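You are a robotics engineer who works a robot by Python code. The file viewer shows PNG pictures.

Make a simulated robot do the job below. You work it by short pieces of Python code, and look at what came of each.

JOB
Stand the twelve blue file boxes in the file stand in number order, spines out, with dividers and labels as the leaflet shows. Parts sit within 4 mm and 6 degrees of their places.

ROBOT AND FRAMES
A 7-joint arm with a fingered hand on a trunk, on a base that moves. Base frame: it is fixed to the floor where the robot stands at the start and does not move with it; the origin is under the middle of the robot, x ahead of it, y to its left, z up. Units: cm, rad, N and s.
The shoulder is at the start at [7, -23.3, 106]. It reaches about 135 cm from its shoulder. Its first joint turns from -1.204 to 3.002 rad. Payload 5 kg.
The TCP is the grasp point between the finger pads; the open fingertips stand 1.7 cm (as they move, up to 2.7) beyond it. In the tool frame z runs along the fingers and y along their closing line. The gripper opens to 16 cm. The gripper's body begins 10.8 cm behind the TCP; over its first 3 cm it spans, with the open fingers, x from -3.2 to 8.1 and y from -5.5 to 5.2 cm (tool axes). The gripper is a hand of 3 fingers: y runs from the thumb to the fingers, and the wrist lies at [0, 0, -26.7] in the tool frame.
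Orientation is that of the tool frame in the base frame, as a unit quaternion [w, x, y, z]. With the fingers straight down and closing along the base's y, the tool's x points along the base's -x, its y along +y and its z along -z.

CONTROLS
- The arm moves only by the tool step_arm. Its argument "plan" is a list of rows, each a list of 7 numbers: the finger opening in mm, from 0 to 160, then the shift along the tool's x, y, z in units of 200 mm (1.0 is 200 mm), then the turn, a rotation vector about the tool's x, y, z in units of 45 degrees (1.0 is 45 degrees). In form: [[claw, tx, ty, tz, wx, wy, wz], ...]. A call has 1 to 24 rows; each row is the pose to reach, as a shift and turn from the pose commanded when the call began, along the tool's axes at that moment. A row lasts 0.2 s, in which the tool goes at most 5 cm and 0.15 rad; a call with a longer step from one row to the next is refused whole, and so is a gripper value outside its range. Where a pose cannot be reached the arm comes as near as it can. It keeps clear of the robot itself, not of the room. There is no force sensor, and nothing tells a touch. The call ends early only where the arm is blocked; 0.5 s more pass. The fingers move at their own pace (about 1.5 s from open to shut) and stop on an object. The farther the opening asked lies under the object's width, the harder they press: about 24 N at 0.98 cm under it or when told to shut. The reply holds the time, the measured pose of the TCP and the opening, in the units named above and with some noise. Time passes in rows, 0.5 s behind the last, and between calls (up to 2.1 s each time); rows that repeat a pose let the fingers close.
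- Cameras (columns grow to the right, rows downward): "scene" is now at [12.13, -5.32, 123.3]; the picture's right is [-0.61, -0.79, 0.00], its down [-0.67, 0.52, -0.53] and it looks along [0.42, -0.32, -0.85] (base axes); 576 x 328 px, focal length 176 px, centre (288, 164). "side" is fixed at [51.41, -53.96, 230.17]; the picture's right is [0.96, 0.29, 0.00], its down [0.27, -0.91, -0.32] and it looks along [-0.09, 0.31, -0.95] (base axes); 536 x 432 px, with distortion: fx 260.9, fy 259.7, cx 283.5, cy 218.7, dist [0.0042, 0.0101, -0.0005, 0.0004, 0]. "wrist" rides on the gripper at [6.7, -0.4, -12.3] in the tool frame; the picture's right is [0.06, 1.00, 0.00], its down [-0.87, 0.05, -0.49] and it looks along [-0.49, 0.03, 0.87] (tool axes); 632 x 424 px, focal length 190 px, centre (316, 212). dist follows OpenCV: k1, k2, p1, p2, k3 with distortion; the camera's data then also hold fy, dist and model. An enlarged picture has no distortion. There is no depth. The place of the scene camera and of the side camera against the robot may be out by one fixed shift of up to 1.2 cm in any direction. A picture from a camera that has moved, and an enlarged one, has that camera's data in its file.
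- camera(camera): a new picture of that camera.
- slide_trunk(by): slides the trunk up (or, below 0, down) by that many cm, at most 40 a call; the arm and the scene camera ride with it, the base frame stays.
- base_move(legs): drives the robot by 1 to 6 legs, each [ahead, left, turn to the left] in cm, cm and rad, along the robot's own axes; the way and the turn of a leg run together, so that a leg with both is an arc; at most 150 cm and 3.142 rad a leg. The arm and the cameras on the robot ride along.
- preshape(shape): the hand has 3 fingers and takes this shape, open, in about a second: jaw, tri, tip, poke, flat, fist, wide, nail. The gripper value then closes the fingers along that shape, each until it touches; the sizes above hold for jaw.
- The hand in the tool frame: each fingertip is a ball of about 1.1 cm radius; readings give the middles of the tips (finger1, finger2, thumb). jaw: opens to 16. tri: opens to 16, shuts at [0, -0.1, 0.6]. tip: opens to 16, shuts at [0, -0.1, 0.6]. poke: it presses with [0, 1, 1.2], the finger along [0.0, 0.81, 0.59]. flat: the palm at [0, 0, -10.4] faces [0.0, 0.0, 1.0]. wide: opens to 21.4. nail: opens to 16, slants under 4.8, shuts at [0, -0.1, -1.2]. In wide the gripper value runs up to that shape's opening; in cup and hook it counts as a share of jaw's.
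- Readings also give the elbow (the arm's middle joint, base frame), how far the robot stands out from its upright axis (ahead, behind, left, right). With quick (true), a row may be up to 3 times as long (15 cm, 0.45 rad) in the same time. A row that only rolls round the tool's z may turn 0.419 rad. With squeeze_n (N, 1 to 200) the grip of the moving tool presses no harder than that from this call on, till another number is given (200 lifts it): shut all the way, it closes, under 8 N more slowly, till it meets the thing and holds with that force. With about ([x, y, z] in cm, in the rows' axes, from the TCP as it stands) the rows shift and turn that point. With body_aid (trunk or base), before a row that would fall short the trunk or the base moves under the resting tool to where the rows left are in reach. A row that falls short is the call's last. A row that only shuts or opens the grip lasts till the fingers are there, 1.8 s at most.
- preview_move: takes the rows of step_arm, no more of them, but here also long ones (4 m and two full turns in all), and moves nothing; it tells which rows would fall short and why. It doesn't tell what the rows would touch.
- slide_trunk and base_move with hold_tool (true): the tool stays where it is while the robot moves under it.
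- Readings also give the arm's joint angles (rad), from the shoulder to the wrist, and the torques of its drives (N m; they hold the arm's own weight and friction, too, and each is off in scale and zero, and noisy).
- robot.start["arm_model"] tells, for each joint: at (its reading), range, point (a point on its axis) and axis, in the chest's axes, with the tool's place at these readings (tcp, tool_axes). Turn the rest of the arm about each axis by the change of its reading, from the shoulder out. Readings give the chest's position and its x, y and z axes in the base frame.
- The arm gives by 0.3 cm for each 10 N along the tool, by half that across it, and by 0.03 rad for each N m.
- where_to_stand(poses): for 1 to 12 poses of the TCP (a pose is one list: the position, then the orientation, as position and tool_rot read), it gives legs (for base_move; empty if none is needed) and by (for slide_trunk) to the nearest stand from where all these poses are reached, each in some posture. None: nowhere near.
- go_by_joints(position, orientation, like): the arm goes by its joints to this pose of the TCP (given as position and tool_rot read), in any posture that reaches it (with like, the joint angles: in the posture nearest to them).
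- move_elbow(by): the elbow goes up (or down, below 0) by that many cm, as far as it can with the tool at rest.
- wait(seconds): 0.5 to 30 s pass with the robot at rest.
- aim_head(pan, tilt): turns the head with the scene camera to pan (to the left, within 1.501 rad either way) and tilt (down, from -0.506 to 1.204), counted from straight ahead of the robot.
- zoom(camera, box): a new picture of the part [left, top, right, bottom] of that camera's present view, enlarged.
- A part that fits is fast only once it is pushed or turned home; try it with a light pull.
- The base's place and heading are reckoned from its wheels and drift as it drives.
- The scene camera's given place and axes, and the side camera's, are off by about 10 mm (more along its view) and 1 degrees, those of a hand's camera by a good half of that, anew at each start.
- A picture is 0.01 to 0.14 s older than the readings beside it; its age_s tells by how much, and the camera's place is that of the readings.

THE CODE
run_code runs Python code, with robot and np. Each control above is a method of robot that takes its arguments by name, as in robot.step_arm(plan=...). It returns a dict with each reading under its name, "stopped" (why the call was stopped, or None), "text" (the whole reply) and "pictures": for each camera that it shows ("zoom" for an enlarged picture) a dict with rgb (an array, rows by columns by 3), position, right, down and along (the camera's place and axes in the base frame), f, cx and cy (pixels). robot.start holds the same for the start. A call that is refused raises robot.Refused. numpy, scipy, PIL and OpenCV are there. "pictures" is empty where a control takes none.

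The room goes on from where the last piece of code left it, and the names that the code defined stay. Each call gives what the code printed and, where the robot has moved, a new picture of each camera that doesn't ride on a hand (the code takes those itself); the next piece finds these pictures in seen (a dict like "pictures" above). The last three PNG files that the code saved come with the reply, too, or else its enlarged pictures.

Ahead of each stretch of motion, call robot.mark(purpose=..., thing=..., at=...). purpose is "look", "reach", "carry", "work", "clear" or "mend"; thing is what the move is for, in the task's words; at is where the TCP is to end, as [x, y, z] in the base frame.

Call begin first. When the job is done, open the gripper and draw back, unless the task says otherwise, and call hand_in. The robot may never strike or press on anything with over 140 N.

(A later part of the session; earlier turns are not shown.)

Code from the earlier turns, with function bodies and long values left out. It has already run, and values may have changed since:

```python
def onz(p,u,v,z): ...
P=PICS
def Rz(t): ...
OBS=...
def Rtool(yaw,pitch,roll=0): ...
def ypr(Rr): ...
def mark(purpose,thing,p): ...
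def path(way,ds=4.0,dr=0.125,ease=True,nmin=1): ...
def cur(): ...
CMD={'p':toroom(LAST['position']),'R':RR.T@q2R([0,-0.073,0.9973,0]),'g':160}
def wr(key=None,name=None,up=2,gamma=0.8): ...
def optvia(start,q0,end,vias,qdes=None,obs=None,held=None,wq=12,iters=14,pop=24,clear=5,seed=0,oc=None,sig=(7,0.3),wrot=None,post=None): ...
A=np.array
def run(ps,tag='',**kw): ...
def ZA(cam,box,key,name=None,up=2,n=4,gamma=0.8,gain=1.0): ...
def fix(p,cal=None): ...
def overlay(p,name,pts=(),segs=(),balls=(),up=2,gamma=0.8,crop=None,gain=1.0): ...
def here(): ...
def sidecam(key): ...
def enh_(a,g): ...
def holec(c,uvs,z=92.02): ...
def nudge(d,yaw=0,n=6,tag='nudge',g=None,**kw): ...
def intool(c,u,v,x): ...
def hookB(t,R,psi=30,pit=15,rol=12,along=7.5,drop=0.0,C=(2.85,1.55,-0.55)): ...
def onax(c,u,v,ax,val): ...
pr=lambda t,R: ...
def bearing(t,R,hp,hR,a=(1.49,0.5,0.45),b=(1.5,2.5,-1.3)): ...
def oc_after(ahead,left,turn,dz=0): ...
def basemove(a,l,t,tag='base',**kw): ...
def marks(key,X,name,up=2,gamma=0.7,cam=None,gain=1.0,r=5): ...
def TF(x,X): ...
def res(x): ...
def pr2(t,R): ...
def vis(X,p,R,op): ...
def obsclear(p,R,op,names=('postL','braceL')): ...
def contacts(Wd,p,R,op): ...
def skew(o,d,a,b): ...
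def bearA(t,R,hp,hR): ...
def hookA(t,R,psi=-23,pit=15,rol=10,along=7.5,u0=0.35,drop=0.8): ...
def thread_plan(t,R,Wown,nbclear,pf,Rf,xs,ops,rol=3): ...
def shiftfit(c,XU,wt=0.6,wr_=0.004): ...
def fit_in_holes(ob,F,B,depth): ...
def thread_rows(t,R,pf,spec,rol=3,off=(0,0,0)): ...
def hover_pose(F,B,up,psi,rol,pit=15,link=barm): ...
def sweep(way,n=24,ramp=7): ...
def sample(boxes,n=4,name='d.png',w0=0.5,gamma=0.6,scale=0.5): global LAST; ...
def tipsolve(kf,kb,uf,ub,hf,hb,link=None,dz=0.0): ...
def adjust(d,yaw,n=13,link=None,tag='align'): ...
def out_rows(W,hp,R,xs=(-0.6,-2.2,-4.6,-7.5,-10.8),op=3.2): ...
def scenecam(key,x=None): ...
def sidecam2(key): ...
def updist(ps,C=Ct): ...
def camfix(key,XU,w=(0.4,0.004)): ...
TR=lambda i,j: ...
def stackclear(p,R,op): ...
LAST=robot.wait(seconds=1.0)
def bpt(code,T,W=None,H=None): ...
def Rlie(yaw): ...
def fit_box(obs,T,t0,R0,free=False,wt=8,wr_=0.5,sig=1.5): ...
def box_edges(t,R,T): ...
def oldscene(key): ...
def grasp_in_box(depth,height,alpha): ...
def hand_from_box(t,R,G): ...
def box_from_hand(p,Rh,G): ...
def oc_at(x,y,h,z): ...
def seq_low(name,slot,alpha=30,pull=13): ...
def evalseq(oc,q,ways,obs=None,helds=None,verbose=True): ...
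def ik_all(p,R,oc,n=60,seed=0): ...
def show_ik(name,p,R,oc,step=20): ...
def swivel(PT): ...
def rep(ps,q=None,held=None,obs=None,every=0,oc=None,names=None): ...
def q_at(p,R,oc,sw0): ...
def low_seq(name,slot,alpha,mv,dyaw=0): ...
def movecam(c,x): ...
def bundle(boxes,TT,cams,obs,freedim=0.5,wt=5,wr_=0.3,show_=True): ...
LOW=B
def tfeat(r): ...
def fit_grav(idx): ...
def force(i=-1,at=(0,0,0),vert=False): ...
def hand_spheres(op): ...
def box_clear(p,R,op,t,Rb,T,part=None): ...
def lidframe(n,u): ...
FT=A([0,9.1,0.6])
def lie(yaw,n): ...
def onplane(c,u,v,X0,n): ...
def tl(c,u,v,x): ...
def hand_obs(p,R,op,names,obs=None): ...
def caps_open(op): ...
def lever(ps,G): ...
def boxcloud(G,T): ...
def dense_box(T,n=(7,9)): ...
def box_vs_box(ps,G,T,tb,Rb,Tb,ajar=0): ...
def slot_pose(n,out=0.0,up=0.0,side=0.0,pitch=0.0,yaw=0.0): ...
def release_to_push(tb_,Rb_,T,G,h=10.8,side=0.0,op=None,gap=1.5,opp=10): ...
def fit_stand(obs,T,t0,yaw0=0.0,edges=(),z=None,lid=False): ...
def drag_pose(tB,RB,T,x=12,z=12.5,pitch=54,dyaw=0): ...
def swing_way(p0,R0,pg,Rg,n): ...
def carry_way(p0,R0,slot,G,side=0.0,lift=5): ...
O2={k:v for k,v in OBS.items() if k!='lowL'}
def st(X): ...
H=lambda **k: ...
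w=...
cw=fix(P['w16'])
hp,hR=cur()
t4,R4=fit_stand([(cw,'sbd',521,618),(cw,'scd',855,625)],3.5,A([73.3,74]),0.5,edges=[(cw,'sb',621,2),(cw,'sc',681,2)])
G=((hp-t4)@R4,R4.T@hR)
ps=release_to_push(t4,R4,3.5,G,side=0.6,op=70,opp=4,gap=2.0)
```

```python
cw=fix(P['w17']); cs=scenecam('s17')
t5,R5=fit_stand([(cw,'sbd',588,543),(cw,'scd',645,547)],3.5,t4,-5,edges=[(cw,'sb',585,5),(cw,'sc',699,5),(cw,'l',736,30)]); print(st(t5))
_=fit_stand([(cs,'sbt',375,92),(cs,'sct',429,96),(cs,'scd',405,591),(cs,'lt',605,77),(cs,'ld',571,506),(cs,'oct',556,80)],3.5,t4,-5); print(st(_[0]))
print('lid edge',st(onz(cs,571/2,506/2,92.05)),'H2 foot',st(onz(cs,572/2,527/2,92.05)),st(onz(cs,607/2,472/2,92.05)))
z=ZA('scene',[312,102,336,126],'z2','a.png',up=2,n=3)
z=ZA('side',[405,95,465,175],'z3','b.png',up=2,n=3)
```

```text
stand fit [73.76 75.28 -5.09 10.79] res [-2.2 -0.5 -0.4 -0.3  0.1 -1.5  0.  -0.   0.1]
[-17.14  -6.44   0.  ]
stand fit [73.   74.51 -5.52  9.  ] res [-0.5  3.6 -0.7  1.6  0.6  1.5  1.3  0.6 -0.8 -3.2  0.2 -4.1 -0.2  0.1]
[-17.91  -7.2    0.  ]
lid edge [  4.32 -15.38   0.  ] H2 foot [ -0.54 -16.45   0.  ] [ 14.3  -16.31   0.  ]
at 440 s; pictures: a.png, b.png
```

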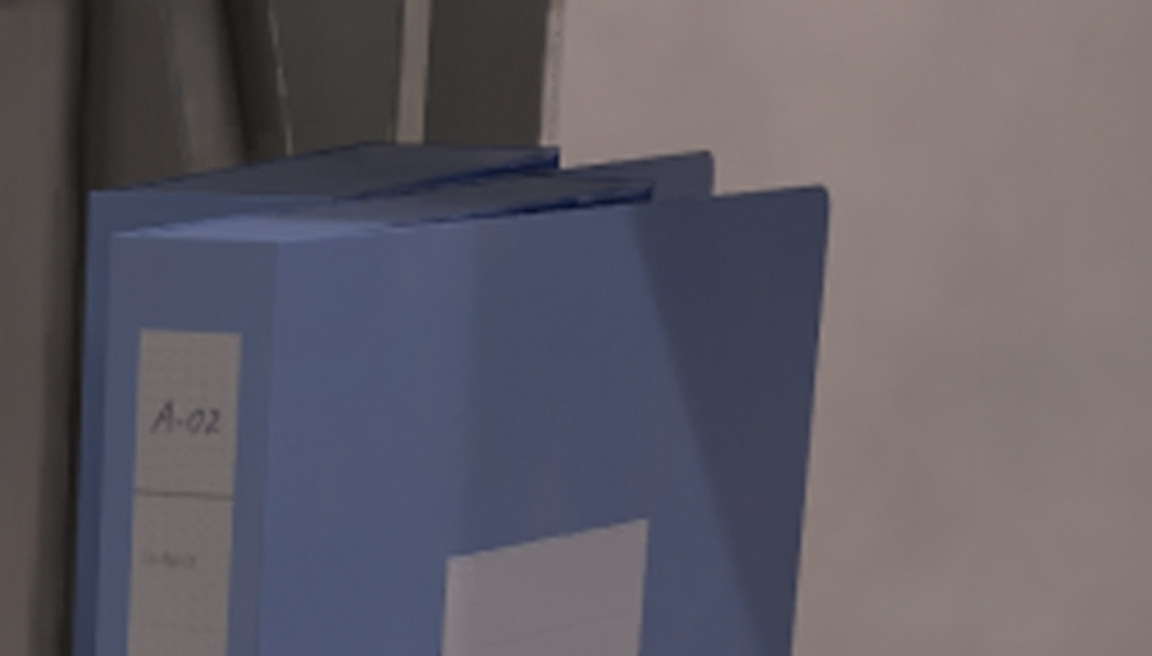

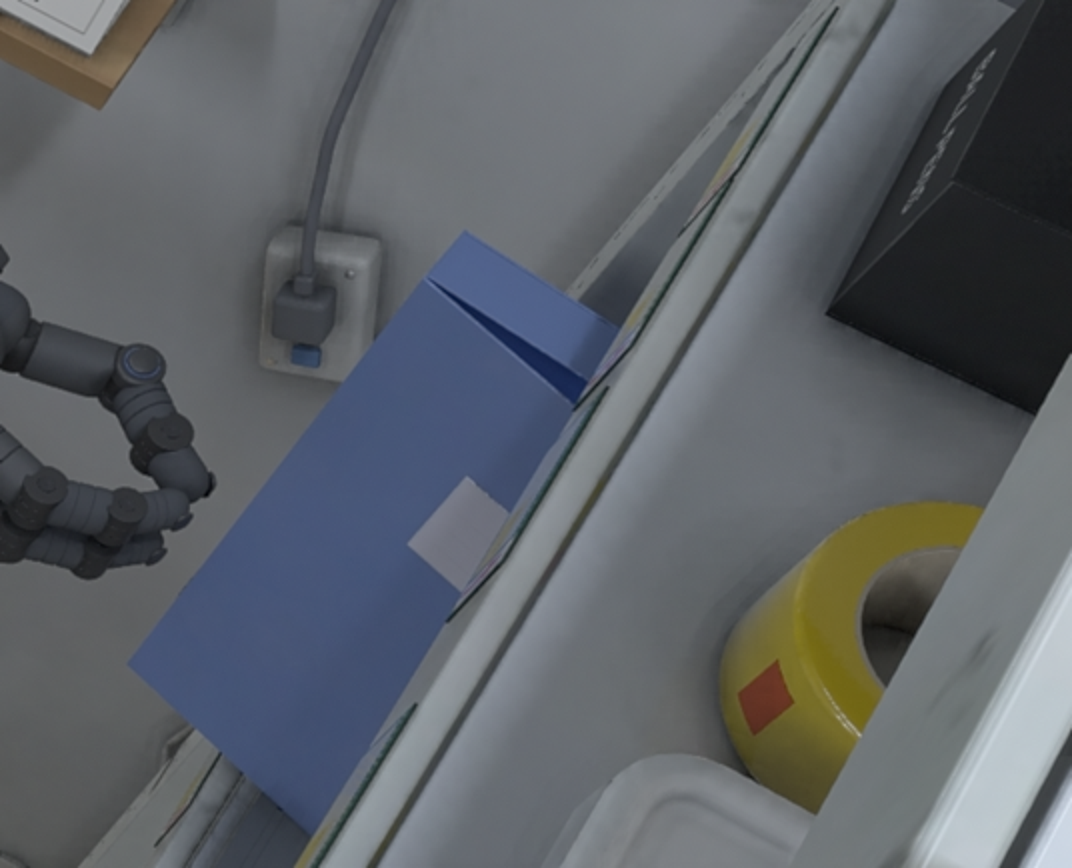

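```python
tb_=A([73.55,75.2,92.05]); Rb_=Rz(np.radians(-5.3)); GS1=(A([1.2,0,10.8]),Rtool(0,0,0))
pg,Rg=hand_from_box(tb_,Rb_,GS1); g0,p0,R0=here()
ps=[(45,p0,R0),(62,p0+(pg-p0)*0.2,Rg),(62,p0+(pg-p0)*0.55,Rg),(62,p0+(pg-p0)*0.85,Rg),(55,pg,Rg),(0,pg,Rg)]
print([box_clear(p[1],p[2],p[0]/10,tb_,Rb_,3.5) for p in ps])
mark('reach','file box 02',pg)
run(ps,'pinch spine 02'); print(LAST['fingertips'],force(-1))
wr(); wr('w18','b.png')
z=ZA('scene',[280,100,380,175],'s18','a.png',up=2,n=3)
```

```text
[2.49, 1.93, 1.17, 1.3, 1.0, -1.2]
pinch spine 02 t 443.3 stop None room [ 74.82  75.13 103.03] ypr [-5.33 -0.11 -0.14] open 3.23 q [ 0.83  0.03 -0.12  1.58  1.16 -0.53  0.88] el [21. 56. 71.] zc 105.88
   model [ 0.83  0.02 -0.11  1.57  1.14 -0.53  0.9 ]
[[1.45, 2.58, 0.6], [-1.5, 2.57, 0.66], [0.04, -2.46, 0.41]] (array([ 2.1, -0.5, -0.7]), array([2.5, 0.8, 0.8]), array([ 1.6, -0.7, -1.4,  0.8, -0.1,  0. ,  0. ]))
at 443 s; pictures: scene, side, b.png, a.png
```

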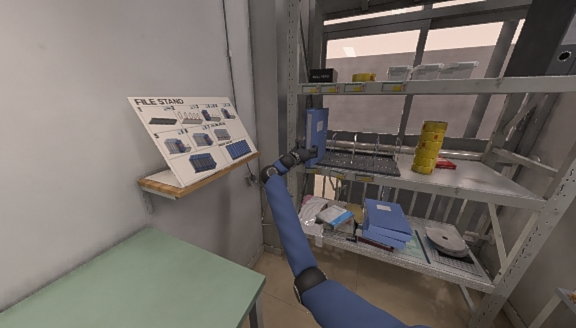

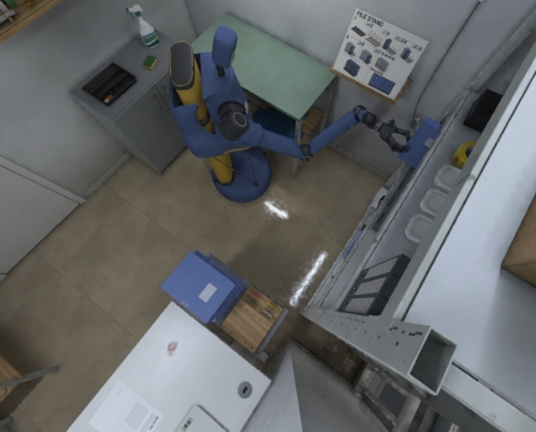

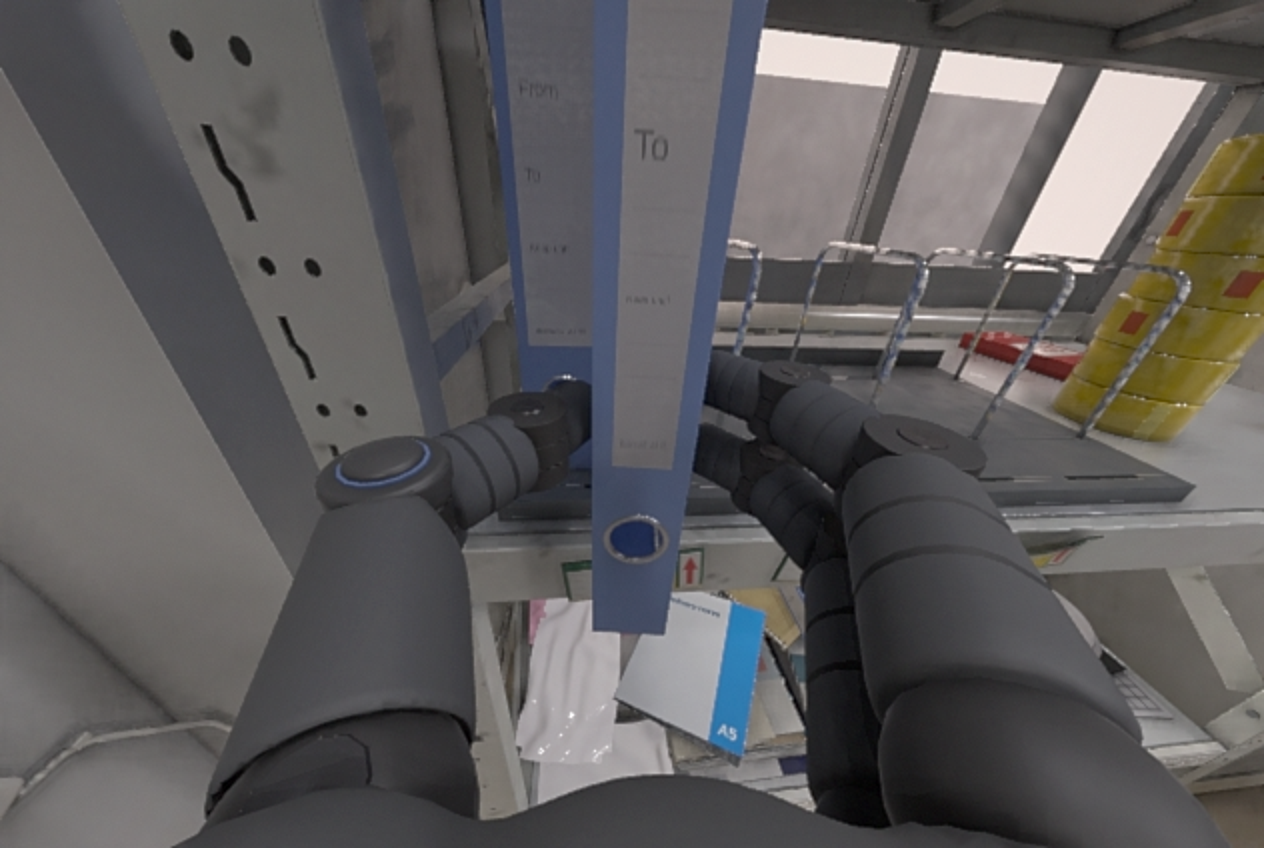

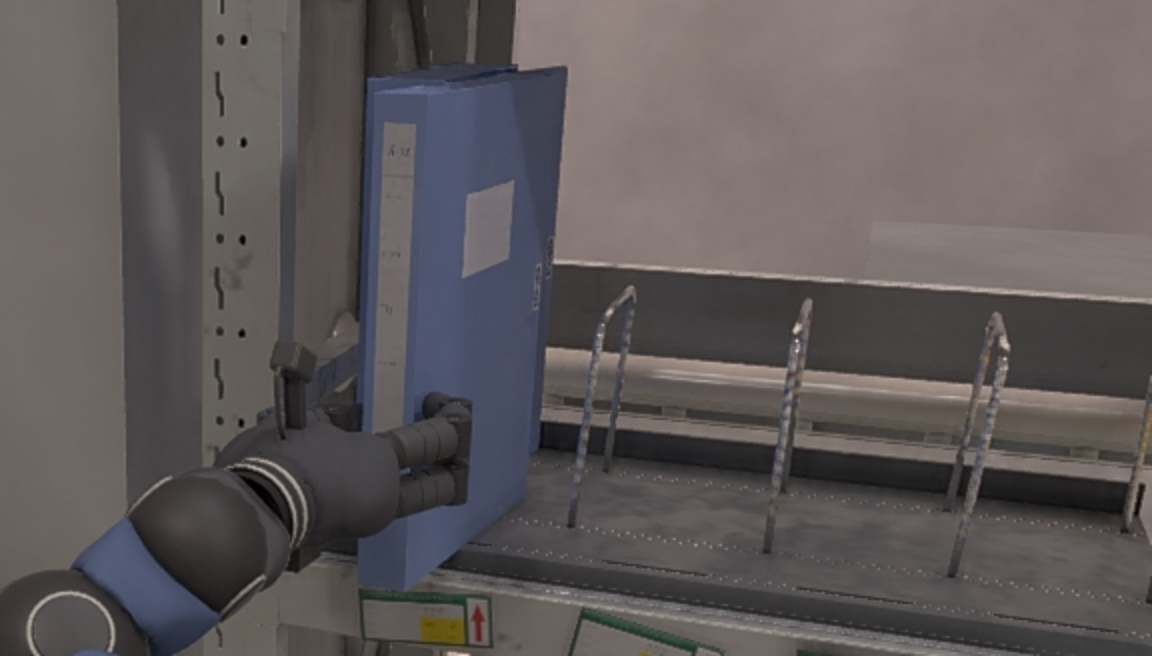

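```python
cw=fix(P['w18']); hp,hR=cur()
t5,R5=fit_stand([(cw,'sbd',593,630),(cw,'scd',665,635)],3.5,tb_,-5.3,edges=[(cw,'sb',593,5),(cw,'sc',768,5)])
G=((hp-t5)@Rb_,Rb_.T@hR); print(G[0],ypr(G[1]))
H=lambda **k:(0,)+hand_from_box(*slot_pose(2,**k),G)
dz=CMD['p'][2]-H(out=5)[1][2]
w=[here(),H(out=9,side=0.5,yaw=-1,up=dz),H(out=3.55,side=0.2,yaw=1,up=dz)]
ps=path(w,ds=1.6); rep(ps,obs=O2); print(ps[-1][1])
mark('carry','file box 02',ps[-1][1])
run(ps,'slide 02'); print(LAST['fingertips'],force(-1))
wr(); wr('w19','b.png')
z=ZA('scene',[280,100,380,175],'s19','a.png',up=2,n=3)
```

```text
stand fit [73.35 75.22 -6.75  0.  ] res [-2.6  0.3 -1.2  0.1 -2.   0.4 -0.4  0. ]
[ 1.47  0.04 10.98] [-0.03 -0.11 -0.14]
rows 8 q [ 0.85  0.13 -0.02  1.46  0.84 -0.62  1.12] sw -1 marg 0.34 j5 err 0.00 body 7.8 green 9.4 arm 6.4 ledge hand -0.3 b1 [7, 0]
[ 84.49  74.08 102.85]
slide 02 t 445.4 stop None room [ 84.44  73.9  102.89] ypr [ 0.43  0.14 -0.18] open 3.12 q [ 0.86  0.12 -0.03  1.47  0.87 -0.61  1.09] el [25. 53. 72.] zc 105.99
   model [ 0.85  0.13 -0.02  1.46  0.84 -0.62  1.12]
[[1.45, 2.58, 0.6], [-1.5, 2.57, 0.66], [0.07, -2.63, 0.33]] (array([-3.3, -2. ,  2.3]), array([2.7, 0.9, 0.7]), array([-1.2, -1.2,  0.1, -2.7, -0.1, -0.8, -0.1]))
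at 445 s; pictures: scene, side, b.png, a.png
```

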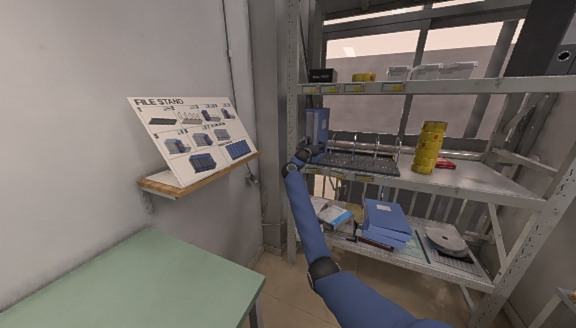

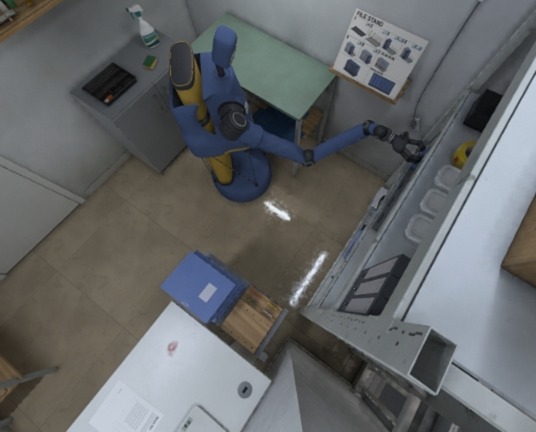

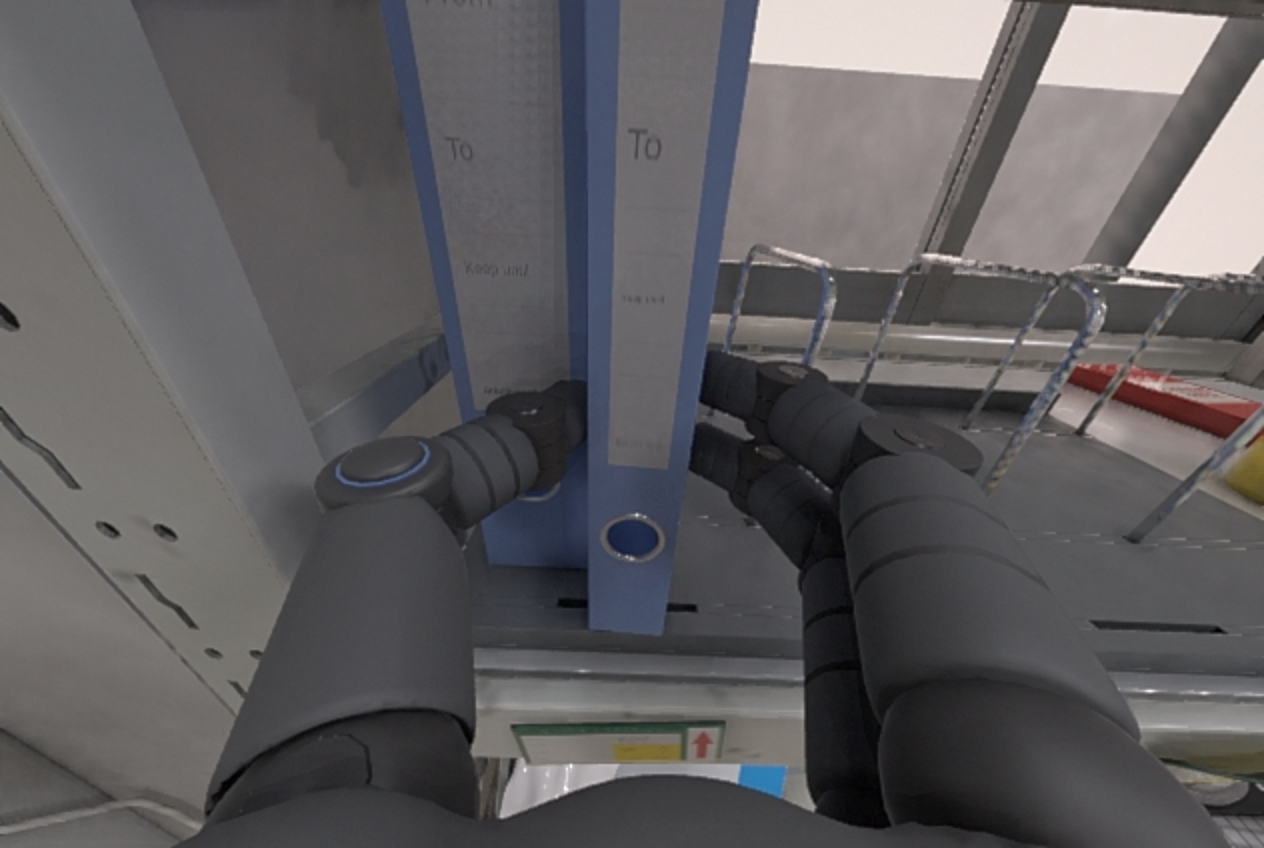

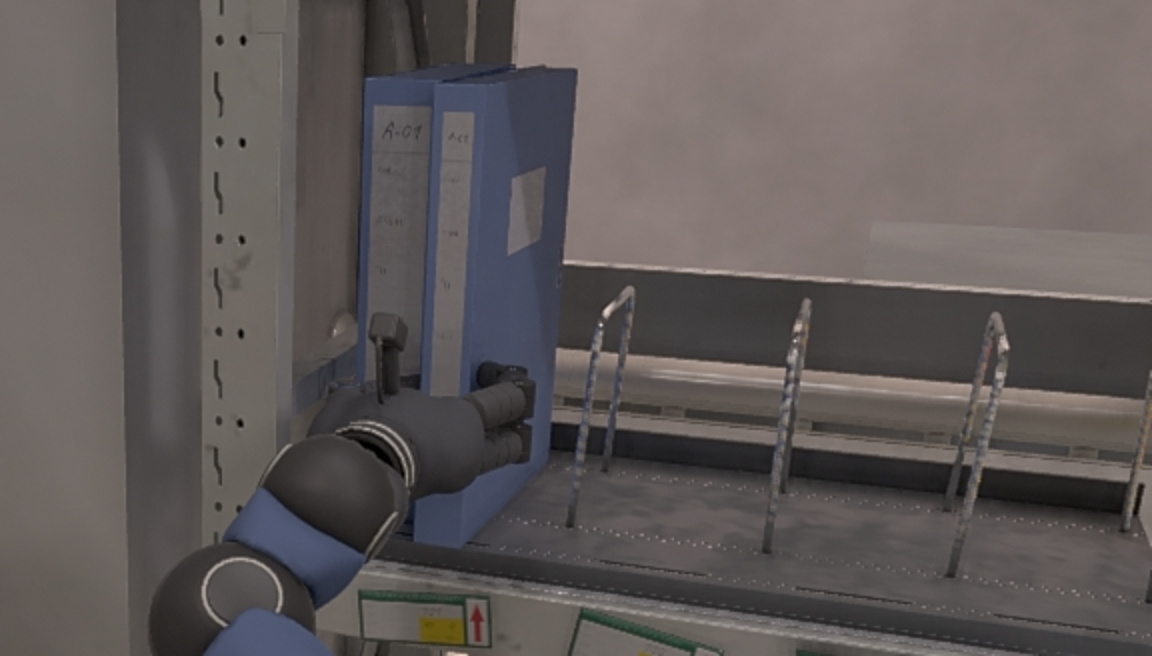

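```python
def final_push(T,e_spine,e2,z,yaw=0.5,e_home=86.4,over=0.35,e2_end=None,opw=None):
    g0,p0,R0=here(); Rp=Rtool(yaw,0,0); opw=opw or T*10+14; e2_end=e2 if e2_end is None else e2_end
    pb=A([e_spine-1.65-0.9,e2,z]); pe=A([e_home-1.62+over,e2_end,z])
    a=[(opw,p0,R0)]+path([(opw,p0,R0),(opw,pb,Rp)],ds=2.0)+[(0,pb,Rp)]
    return a,path([(0,pb,Rp),(0,pe,Rp)],ds=1.2)
a,b=final_push(3.5,83.0,74.05,102.85,e2_end=74.05)
mark('work','file box 02',b[-1][1])
run(a+b,'push 02'); print(LAST['fingertips'],force(-1))
wr(); wr('w20','b.png')
z=ZA('scene',[280,100,380,175],'s20','a.png',up=2,n=3)
z=ZA('scene',[355,195,425,250],'s21','c.png',up=2,n=3)
```

```text
push 02 t 451.4 stop None room [ 85.09  74.02 102.79] ypr [ 0.34  0.02 -0.41] open 0.0 q [ 0.87  0.12 -0.03  1.45  0.87 -0.61  1.1 ] el [26. 53. 73.] zc 105.99
   model [ 0.86  0.12 -0.02  1.44  0.85 -0.6   1.12]
[[1.48, 0.46, 0.46], [-1.48, 0.33, 0.44], [0.02, -0.5, 0.18]] (array([-5.1, -0.8,  0.3]), array([2.7, 0.9, 0.7]), array([ 0.6,  0.7,  1.2, -1.9, -0.1, -0.2, -0.1]))
at 451 s; pictures: scene, side, b.png, a.png, c.png
```

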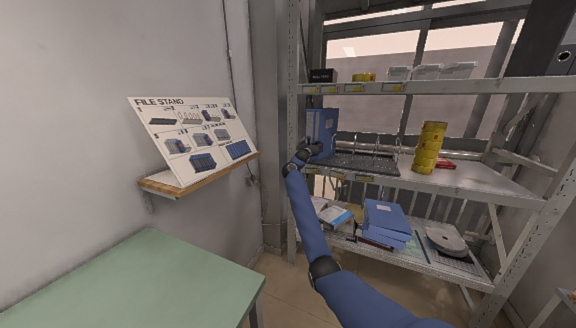

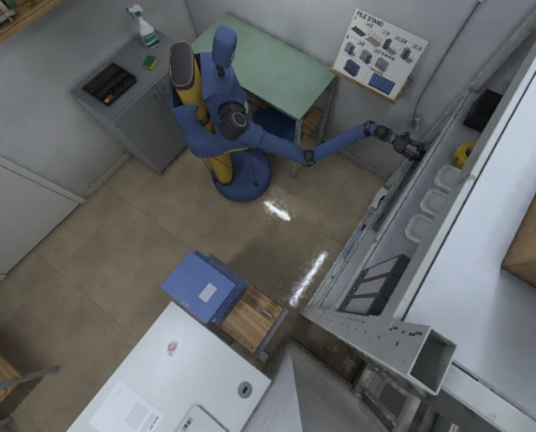

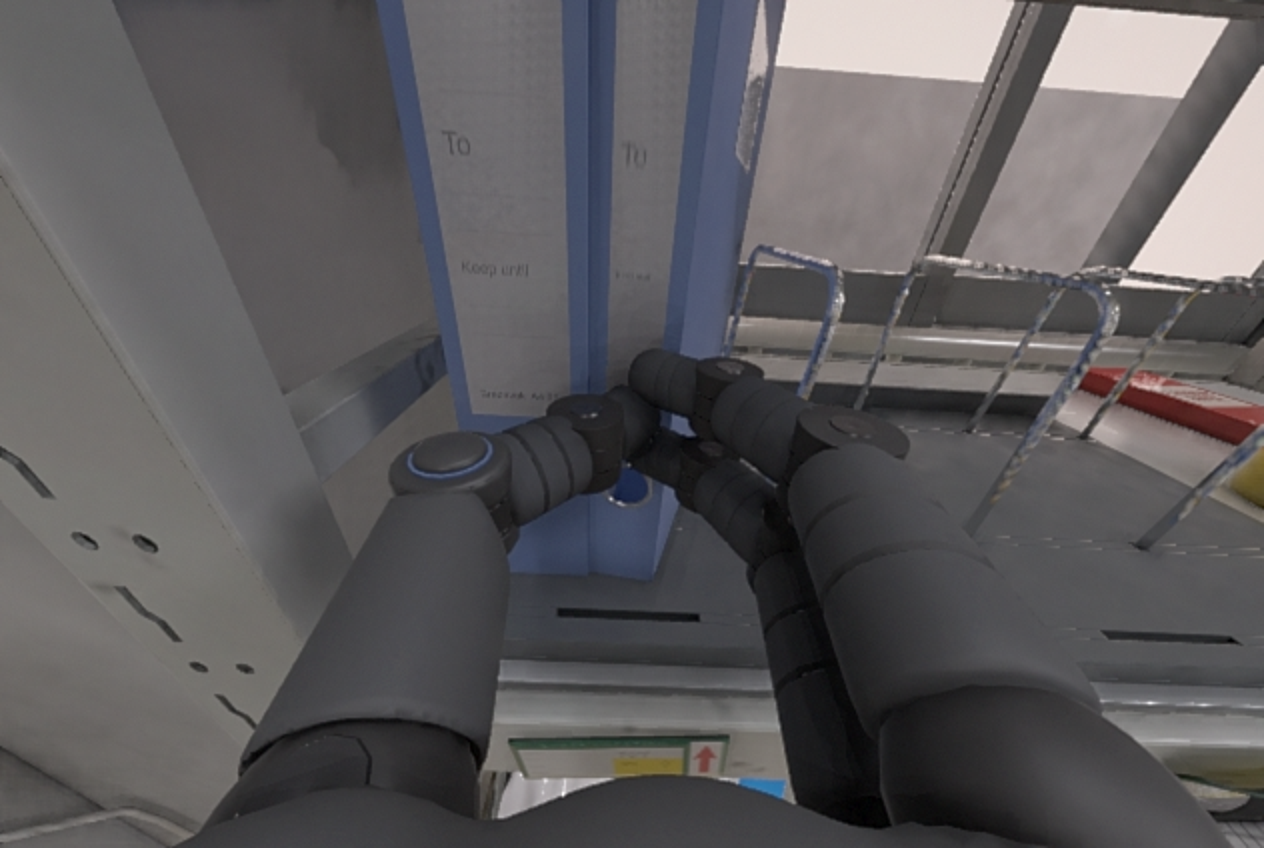

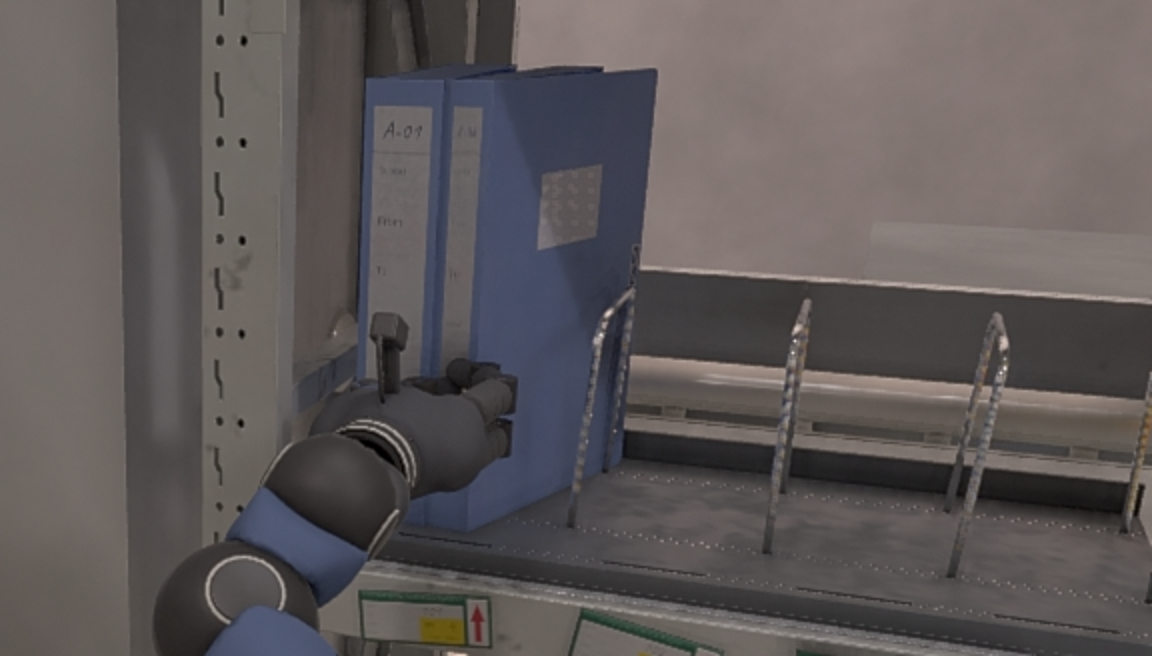

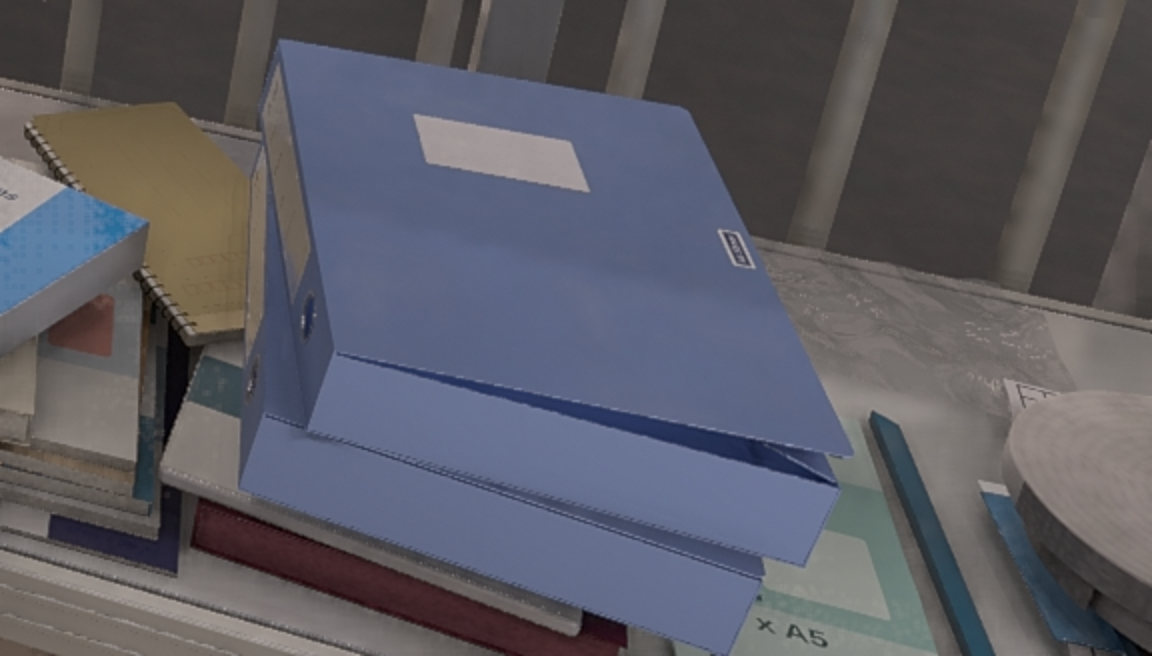

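```python
cs=scenecam('s21')
obs=[(cs,'sct',279,41),(cs,'scd',337,353),(cs,'sbd',307,431),(cs,'obd',804,565),(cs,'ocd',840,487),(cs,'sbt',260,110)]
_=fit_box(obs,5.5,*LOW['RT'],wt=0.5,wr_=0.02); print(LOW['RT'][0])
tB,RB=LOW['RT']
pd,Rd,n_,X=drag_pose(tB,RB,5.5,x=9.5,z=12.5); print(pd,ypr(Rd),X, box_clear(pd,Rd,16,tB,RB,5.5,part=slice(30,45)),box_clear(pd-n_,Rd,16,*LOW['RB'],5.5,part=slice(30,45)), hand_obs(pd-n_,Rd,16,['low','mid']))
OBS['b1']=([86.2,66,92],[110.5,81.7,124]); O2={k:v for k,v in OBS.items() if k not in('lowL','lowR')}; O2['pile']=([82,42,41],[110,67,47.5])
g0,p0,R0=here()
stt=[here(),(5,p0+A([-7,-1.5,0]),R0)]
end=[(160,pd+n_*6+A([-4,0,0]),Rd),(160,pd+n_*2.6,Rd)]
V,c=optvia(stt,LAST['joint angles'],end,[(60,A([71,57,88]),Rtool(0,10,-25)),(150,A([76,37,69]),Rtool(3,38,-62))],obs=O2,clear=4,iters=10,qdes=A([0.1,0.2,0,1.3,0.1,-1.3,0.3]),wq=3)
print(c,[(v[1].round(0),ypr(v[2]).round(0)) for v in V])
ps,qk=sweep(stt+V+end,n=24,ramp=4); q1=rep(ps,obs=O2,every=3,names=['mid','postL','low'])
print([box_clear(p[1],p[2],p[0]/10,tB,RB,5.5) for p in ps[-8:]])
mv=-RB[:,2]*9; pe=pd-n_*0.9+mv; tP=tB+mv
ps2=path([ps[-1],(160,pd-n_*0.9,Rd)],ds=1.3)+path([(160,pd-n_*0.9,Rd),(160,pe,Rd)],ds=1.6); q2=rep(ps2,q=q1,obs=O2)
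G1=grasp_in_box(6.7,5.8,60); pg,Rg=hand_from_box(tP,RB,G1); print(pg,ypr(Rg),box_clear(pg,Rg,8,*LOW['RB'],5.5))
w=[(160,pe,Rd),(160,pe+n_*2.6+A([-0.3,0,0]),Rd),(140,pg+A([-5.8,-0.5,2.8]),Rtool(3,32,-84)),(110,pg+A([-4.5,1,1.0]),Rtool(-10,8,-84)),(80,pg,Rg)]
ps3=path(w,ds=2.5,dr=0.12); q3=rep(ps3,q=q2,obs=O2); print([box_clear(p[1],p[2],p[0]/10,tP,RB,5.5) for p in ps3])
```

```text
t [84.18 35.96 52.52] len yaw 7.2 len slope 0.3 width slope -5.8 dims [-0. -0. -0.] res 1.7
[83.12 36.13 53.39]
[89.07 27.49 51.35] [ 15.66  53.04 -79.65] [96.74 28.06 55.21] 3.06 0.91 {'low': 2.4, 'mid': 8.5}
31.51266661561738 [(array([71., 69., 84.]), array([ 23.,  26., -35.])), (array([75., 37., 72.]), array([ 11.,  37., -78.]))]
sweep: max step 5.0 0.165
rows 24 q [ 0.54  0.34  0.89  1.3  -0.26 -1.3  -0.04] sw -11 marg 0.50 j5 err 0.02 body 7.1 green 12.8 arm 5.5 mid hand -0.7 b1 [0, 0]
    {'mid': 5.5, 'postL': 6.1, 'low': 9.5}
    [ 85.  74. 103.] [0. 0. 0.] [ 0.86  0.12 -0.03  1.45  0.86 -0.61  1.11] [26. 53. 72.] -1
    [ 77.  72. 102.] [ 4.  2. -5.] [ 0.76  0.12 -0.06  1.69  0.97 -0.76  0.9 ] [23. 50. 68.] 0
    [72. 70. 92.] [ 16.  14. -22.] [ 0.59  0.19 -0.02  1.87  0.78 -1.1   0.73] [20. 42. 62.] 5
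    [71. 66. 82.] [ 22.  28. -40.] [ 0.49  0.18  0.16  1.9   0.37 -1.32  0.64] [17. 39. 59.] 2
    [72. 53. 78.] [ 18.  33. -57.] [ 0.42  0.15  0.42  1.95  0.11 -1.4   0.43] [14. 37. 57.] -2
    [74. 40. 74.] [ 12.  37. -73.] [ 0.42  0.14  0.69  1.93 -0.11 -1.42  0.18] [13. 37. 57.] -9
    [80. 30. 65.] [ 13.  46. -79.] [ 0.5   0.17  0.93  1.72 -0.28 -1.44 -0.01] [17. 38. 59.] -17
    [88. 27. 55.] [ 16.  53. -80.] [ 0.53  0.32  0.91  1.35 -0.27 -1.34 -0.04] [23. 32. 62.] -12
[13.89, 11.62, 9.54, 7.48, 5.26, 2.73, 1.78, 1.66]
rows 11 q [ 0.44  0.2   0.99  1.51 -0.32 -1.34 -0.05] sw -15 marg 0.60 j2 err 0.00 body 9.0 green 26.8 arm 6.0 mid hand 5.9 low [8, 1]
[80.8  29.12 52.64] [-22.54   2.65 -84.37] 1.56
rows 12 q [ 0.33 -0.01  0.71  1.42  0.47 -0.03 -0.14] sw -18 marg 0.38 j2 err 0.02 body 3.4 green 19.9 arm 13.7 mid hand 7.2 low [11, 1]
[0.28, 2.25, 2.55, 3.2, 3.07, 2.22, 1.68, 1.69, 1.95, 1.65, 1.42, 1.09]
at 451 s; pictures: none, as the robot has not moved
```

```python
end=[(160,pd+n_*7+A([-4.5,0,0]),Rd),(160,pd+n_*3.0,Rd)]
V=[(60,A([71.5,59,88]),Rtool(12,18,-28)),(150,A([75,38,71]),Rtool(13,40,-66))]
ps,qk=sweep(stt+V+end,n=24,ramp=3); q1=rep(ps,obs=O2,names=['mid','postL','low','tray'])
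print([box_clear(p[1],p[2],p[0]/10,tB,RB,5.5) for p in ps[-8:]])
q2=rep(ps2,q=q1,obs=O2); q3=rep(ps3,q=q2,obs=O2)
```

```text
sweep: max step 4.2 0.122
rows 24 q [ 0.54  0.34  0.89  1.3  -0.26 -1.3  -0.04] sw -12 marg 0.46 j5 err 0.02 body 6.3 green 12.7 arm 5.2 mid hand -0.6 b1 [0, 0]
    {'mid': 5.0, 'postL': 6.1, 'low': 9.9, 'tray': 8.3}
[13.69, 11.54, 9.88, 8.11, 6.06, 3.21, 1.66, 1.47]
rows 11 q [ 0.44  0.2   0.99  1.51 -0.32 -1.35 -0.06] sw -15 marg 0.60 j2 err 0.00 body 9.0 green 26.8 arm 6.0 mid hand 5.9 low [8, 1]
rows 12 q [ 0.33 -0.01  0.71  1.42  0.47 -0.03 -0.14] sw -18 marg 0.37 j2 err 0.02 body 3.4 green 19.7 arm 13.7 mid hand 7.2 low [11, 1]
at 451 s; pictures: none, as the robot has not moved
```

```python
mark('reach','file box 03',pd)
run(ps,'to 03',quick=qk)
wr(); wr('w21','b.png')
z=ZA('scene',[280,100,380,175],'s22','a.png',up=2,n=3)
cw=fix(P['w21']); overlay(cw,'b.png',segs=box_edges(tB,RB,5.5))
```

```text
to 03 t 456.7 stop None room [88.95 26.87 54.52] ypr [ 15.2   52.99 -80.05] open 15.92 q [ 0.55  0.32  0.9   1.33 -0.19 -1.32 -0.12] el [24. 32. 63.] zc 105.94
   model [ 0.54  0.34  0.89  1.3  -0.26 -1.3  -0.04]
at 457 s; pictures: scene, side, a.png, b.png
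```

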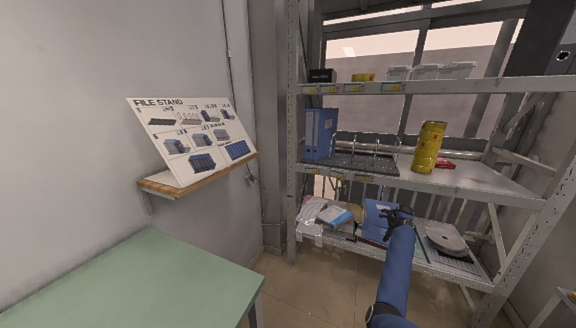

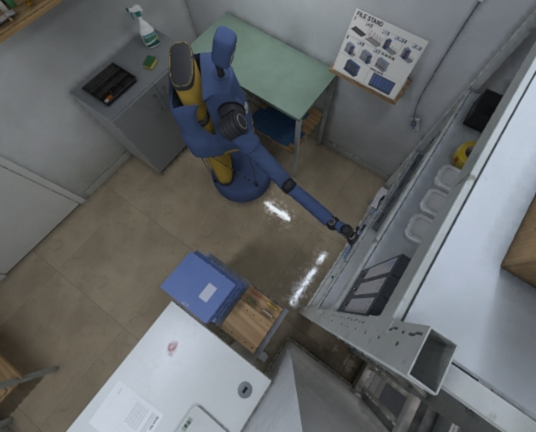

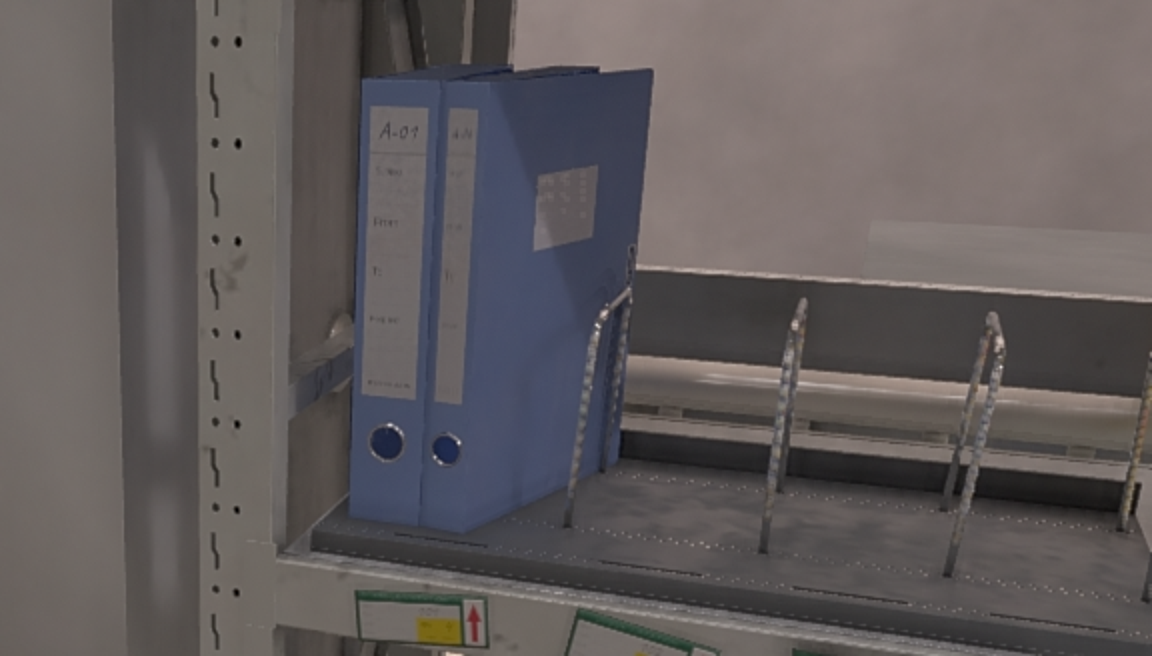

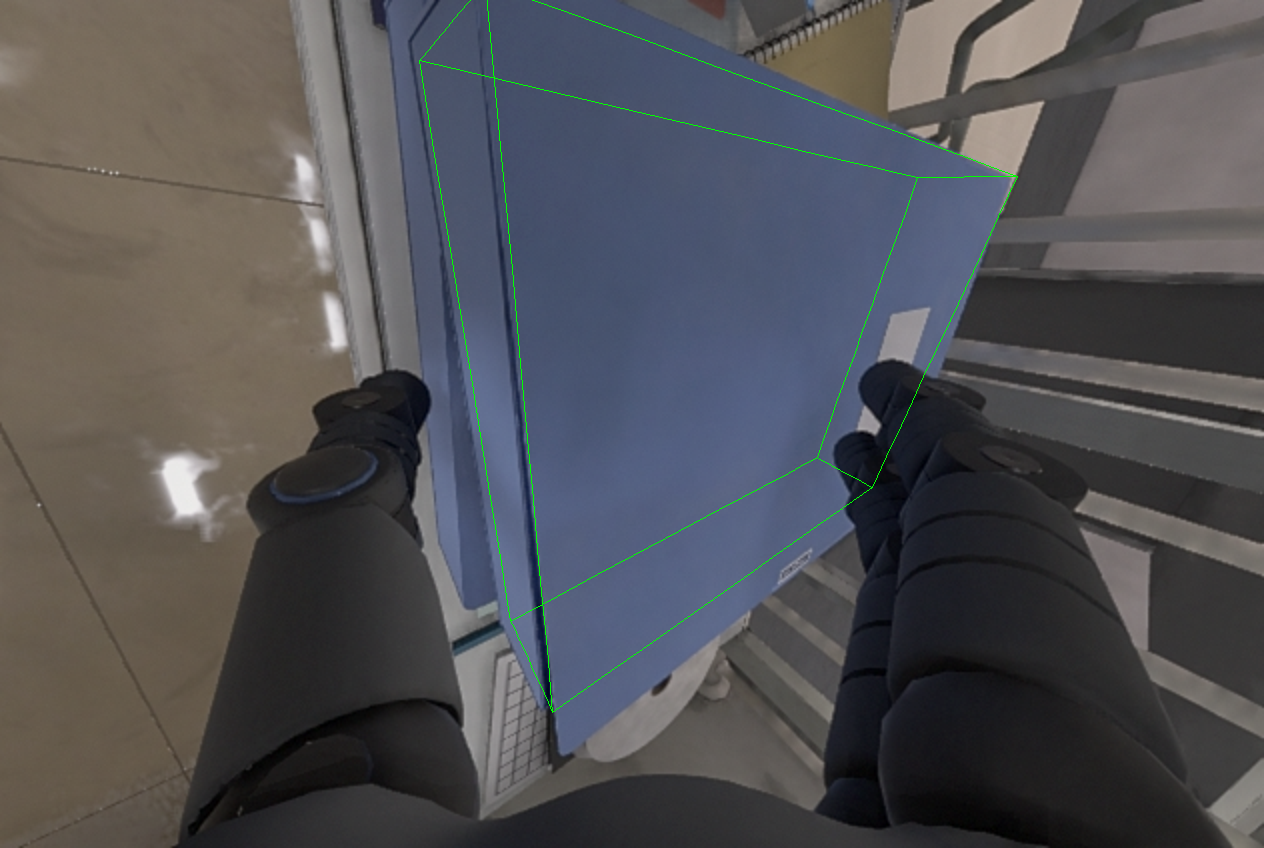

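```python
pd,Rd,n_,X=drag_pose(tB,RB,5.5,x=9.5,z=11.9)
mv=-RB[:,2]*8.8; pe=pd-n_*0.9+mv
ps=path([here(),(160,pd-n_*0.9,Rd)],ds=1.4)+[(160,pd-n_*0.9-RB[:,2]*s,Rd) for s in (0.6,1.8,3.2,4.2)]
mark('work','file box 03',pe)
run(ps,'drag 03'); print(force(-1,FT))
wr(); wr('w22','b.png')
z=ZA('scene',[355,195,425,250],'s23','a.png',up=2,n=3)
```

```text
drag 03 t 459.0 stop None room [84.35 26.88 50.93] ypr [ 14.86  51.8  -80.42] open 16.02 q [ 0.48  0.24  0.95  1.43 -0.22 -1.29 -0.13] el [19. 33. 59.] zc 105.93
   model [ 0.49  0.25  0.95  1.4  -0.21 -1.3  -0.13]
(array([ 1.5, -1.7,  8.8]), array([2.5, 0.8, 1.3]), array([-6.1, -7.6, -0. , -6.5,  0.1, -2.4, -0.1]))
at 459 s; pictures: scene, side, b.png, a.png
```

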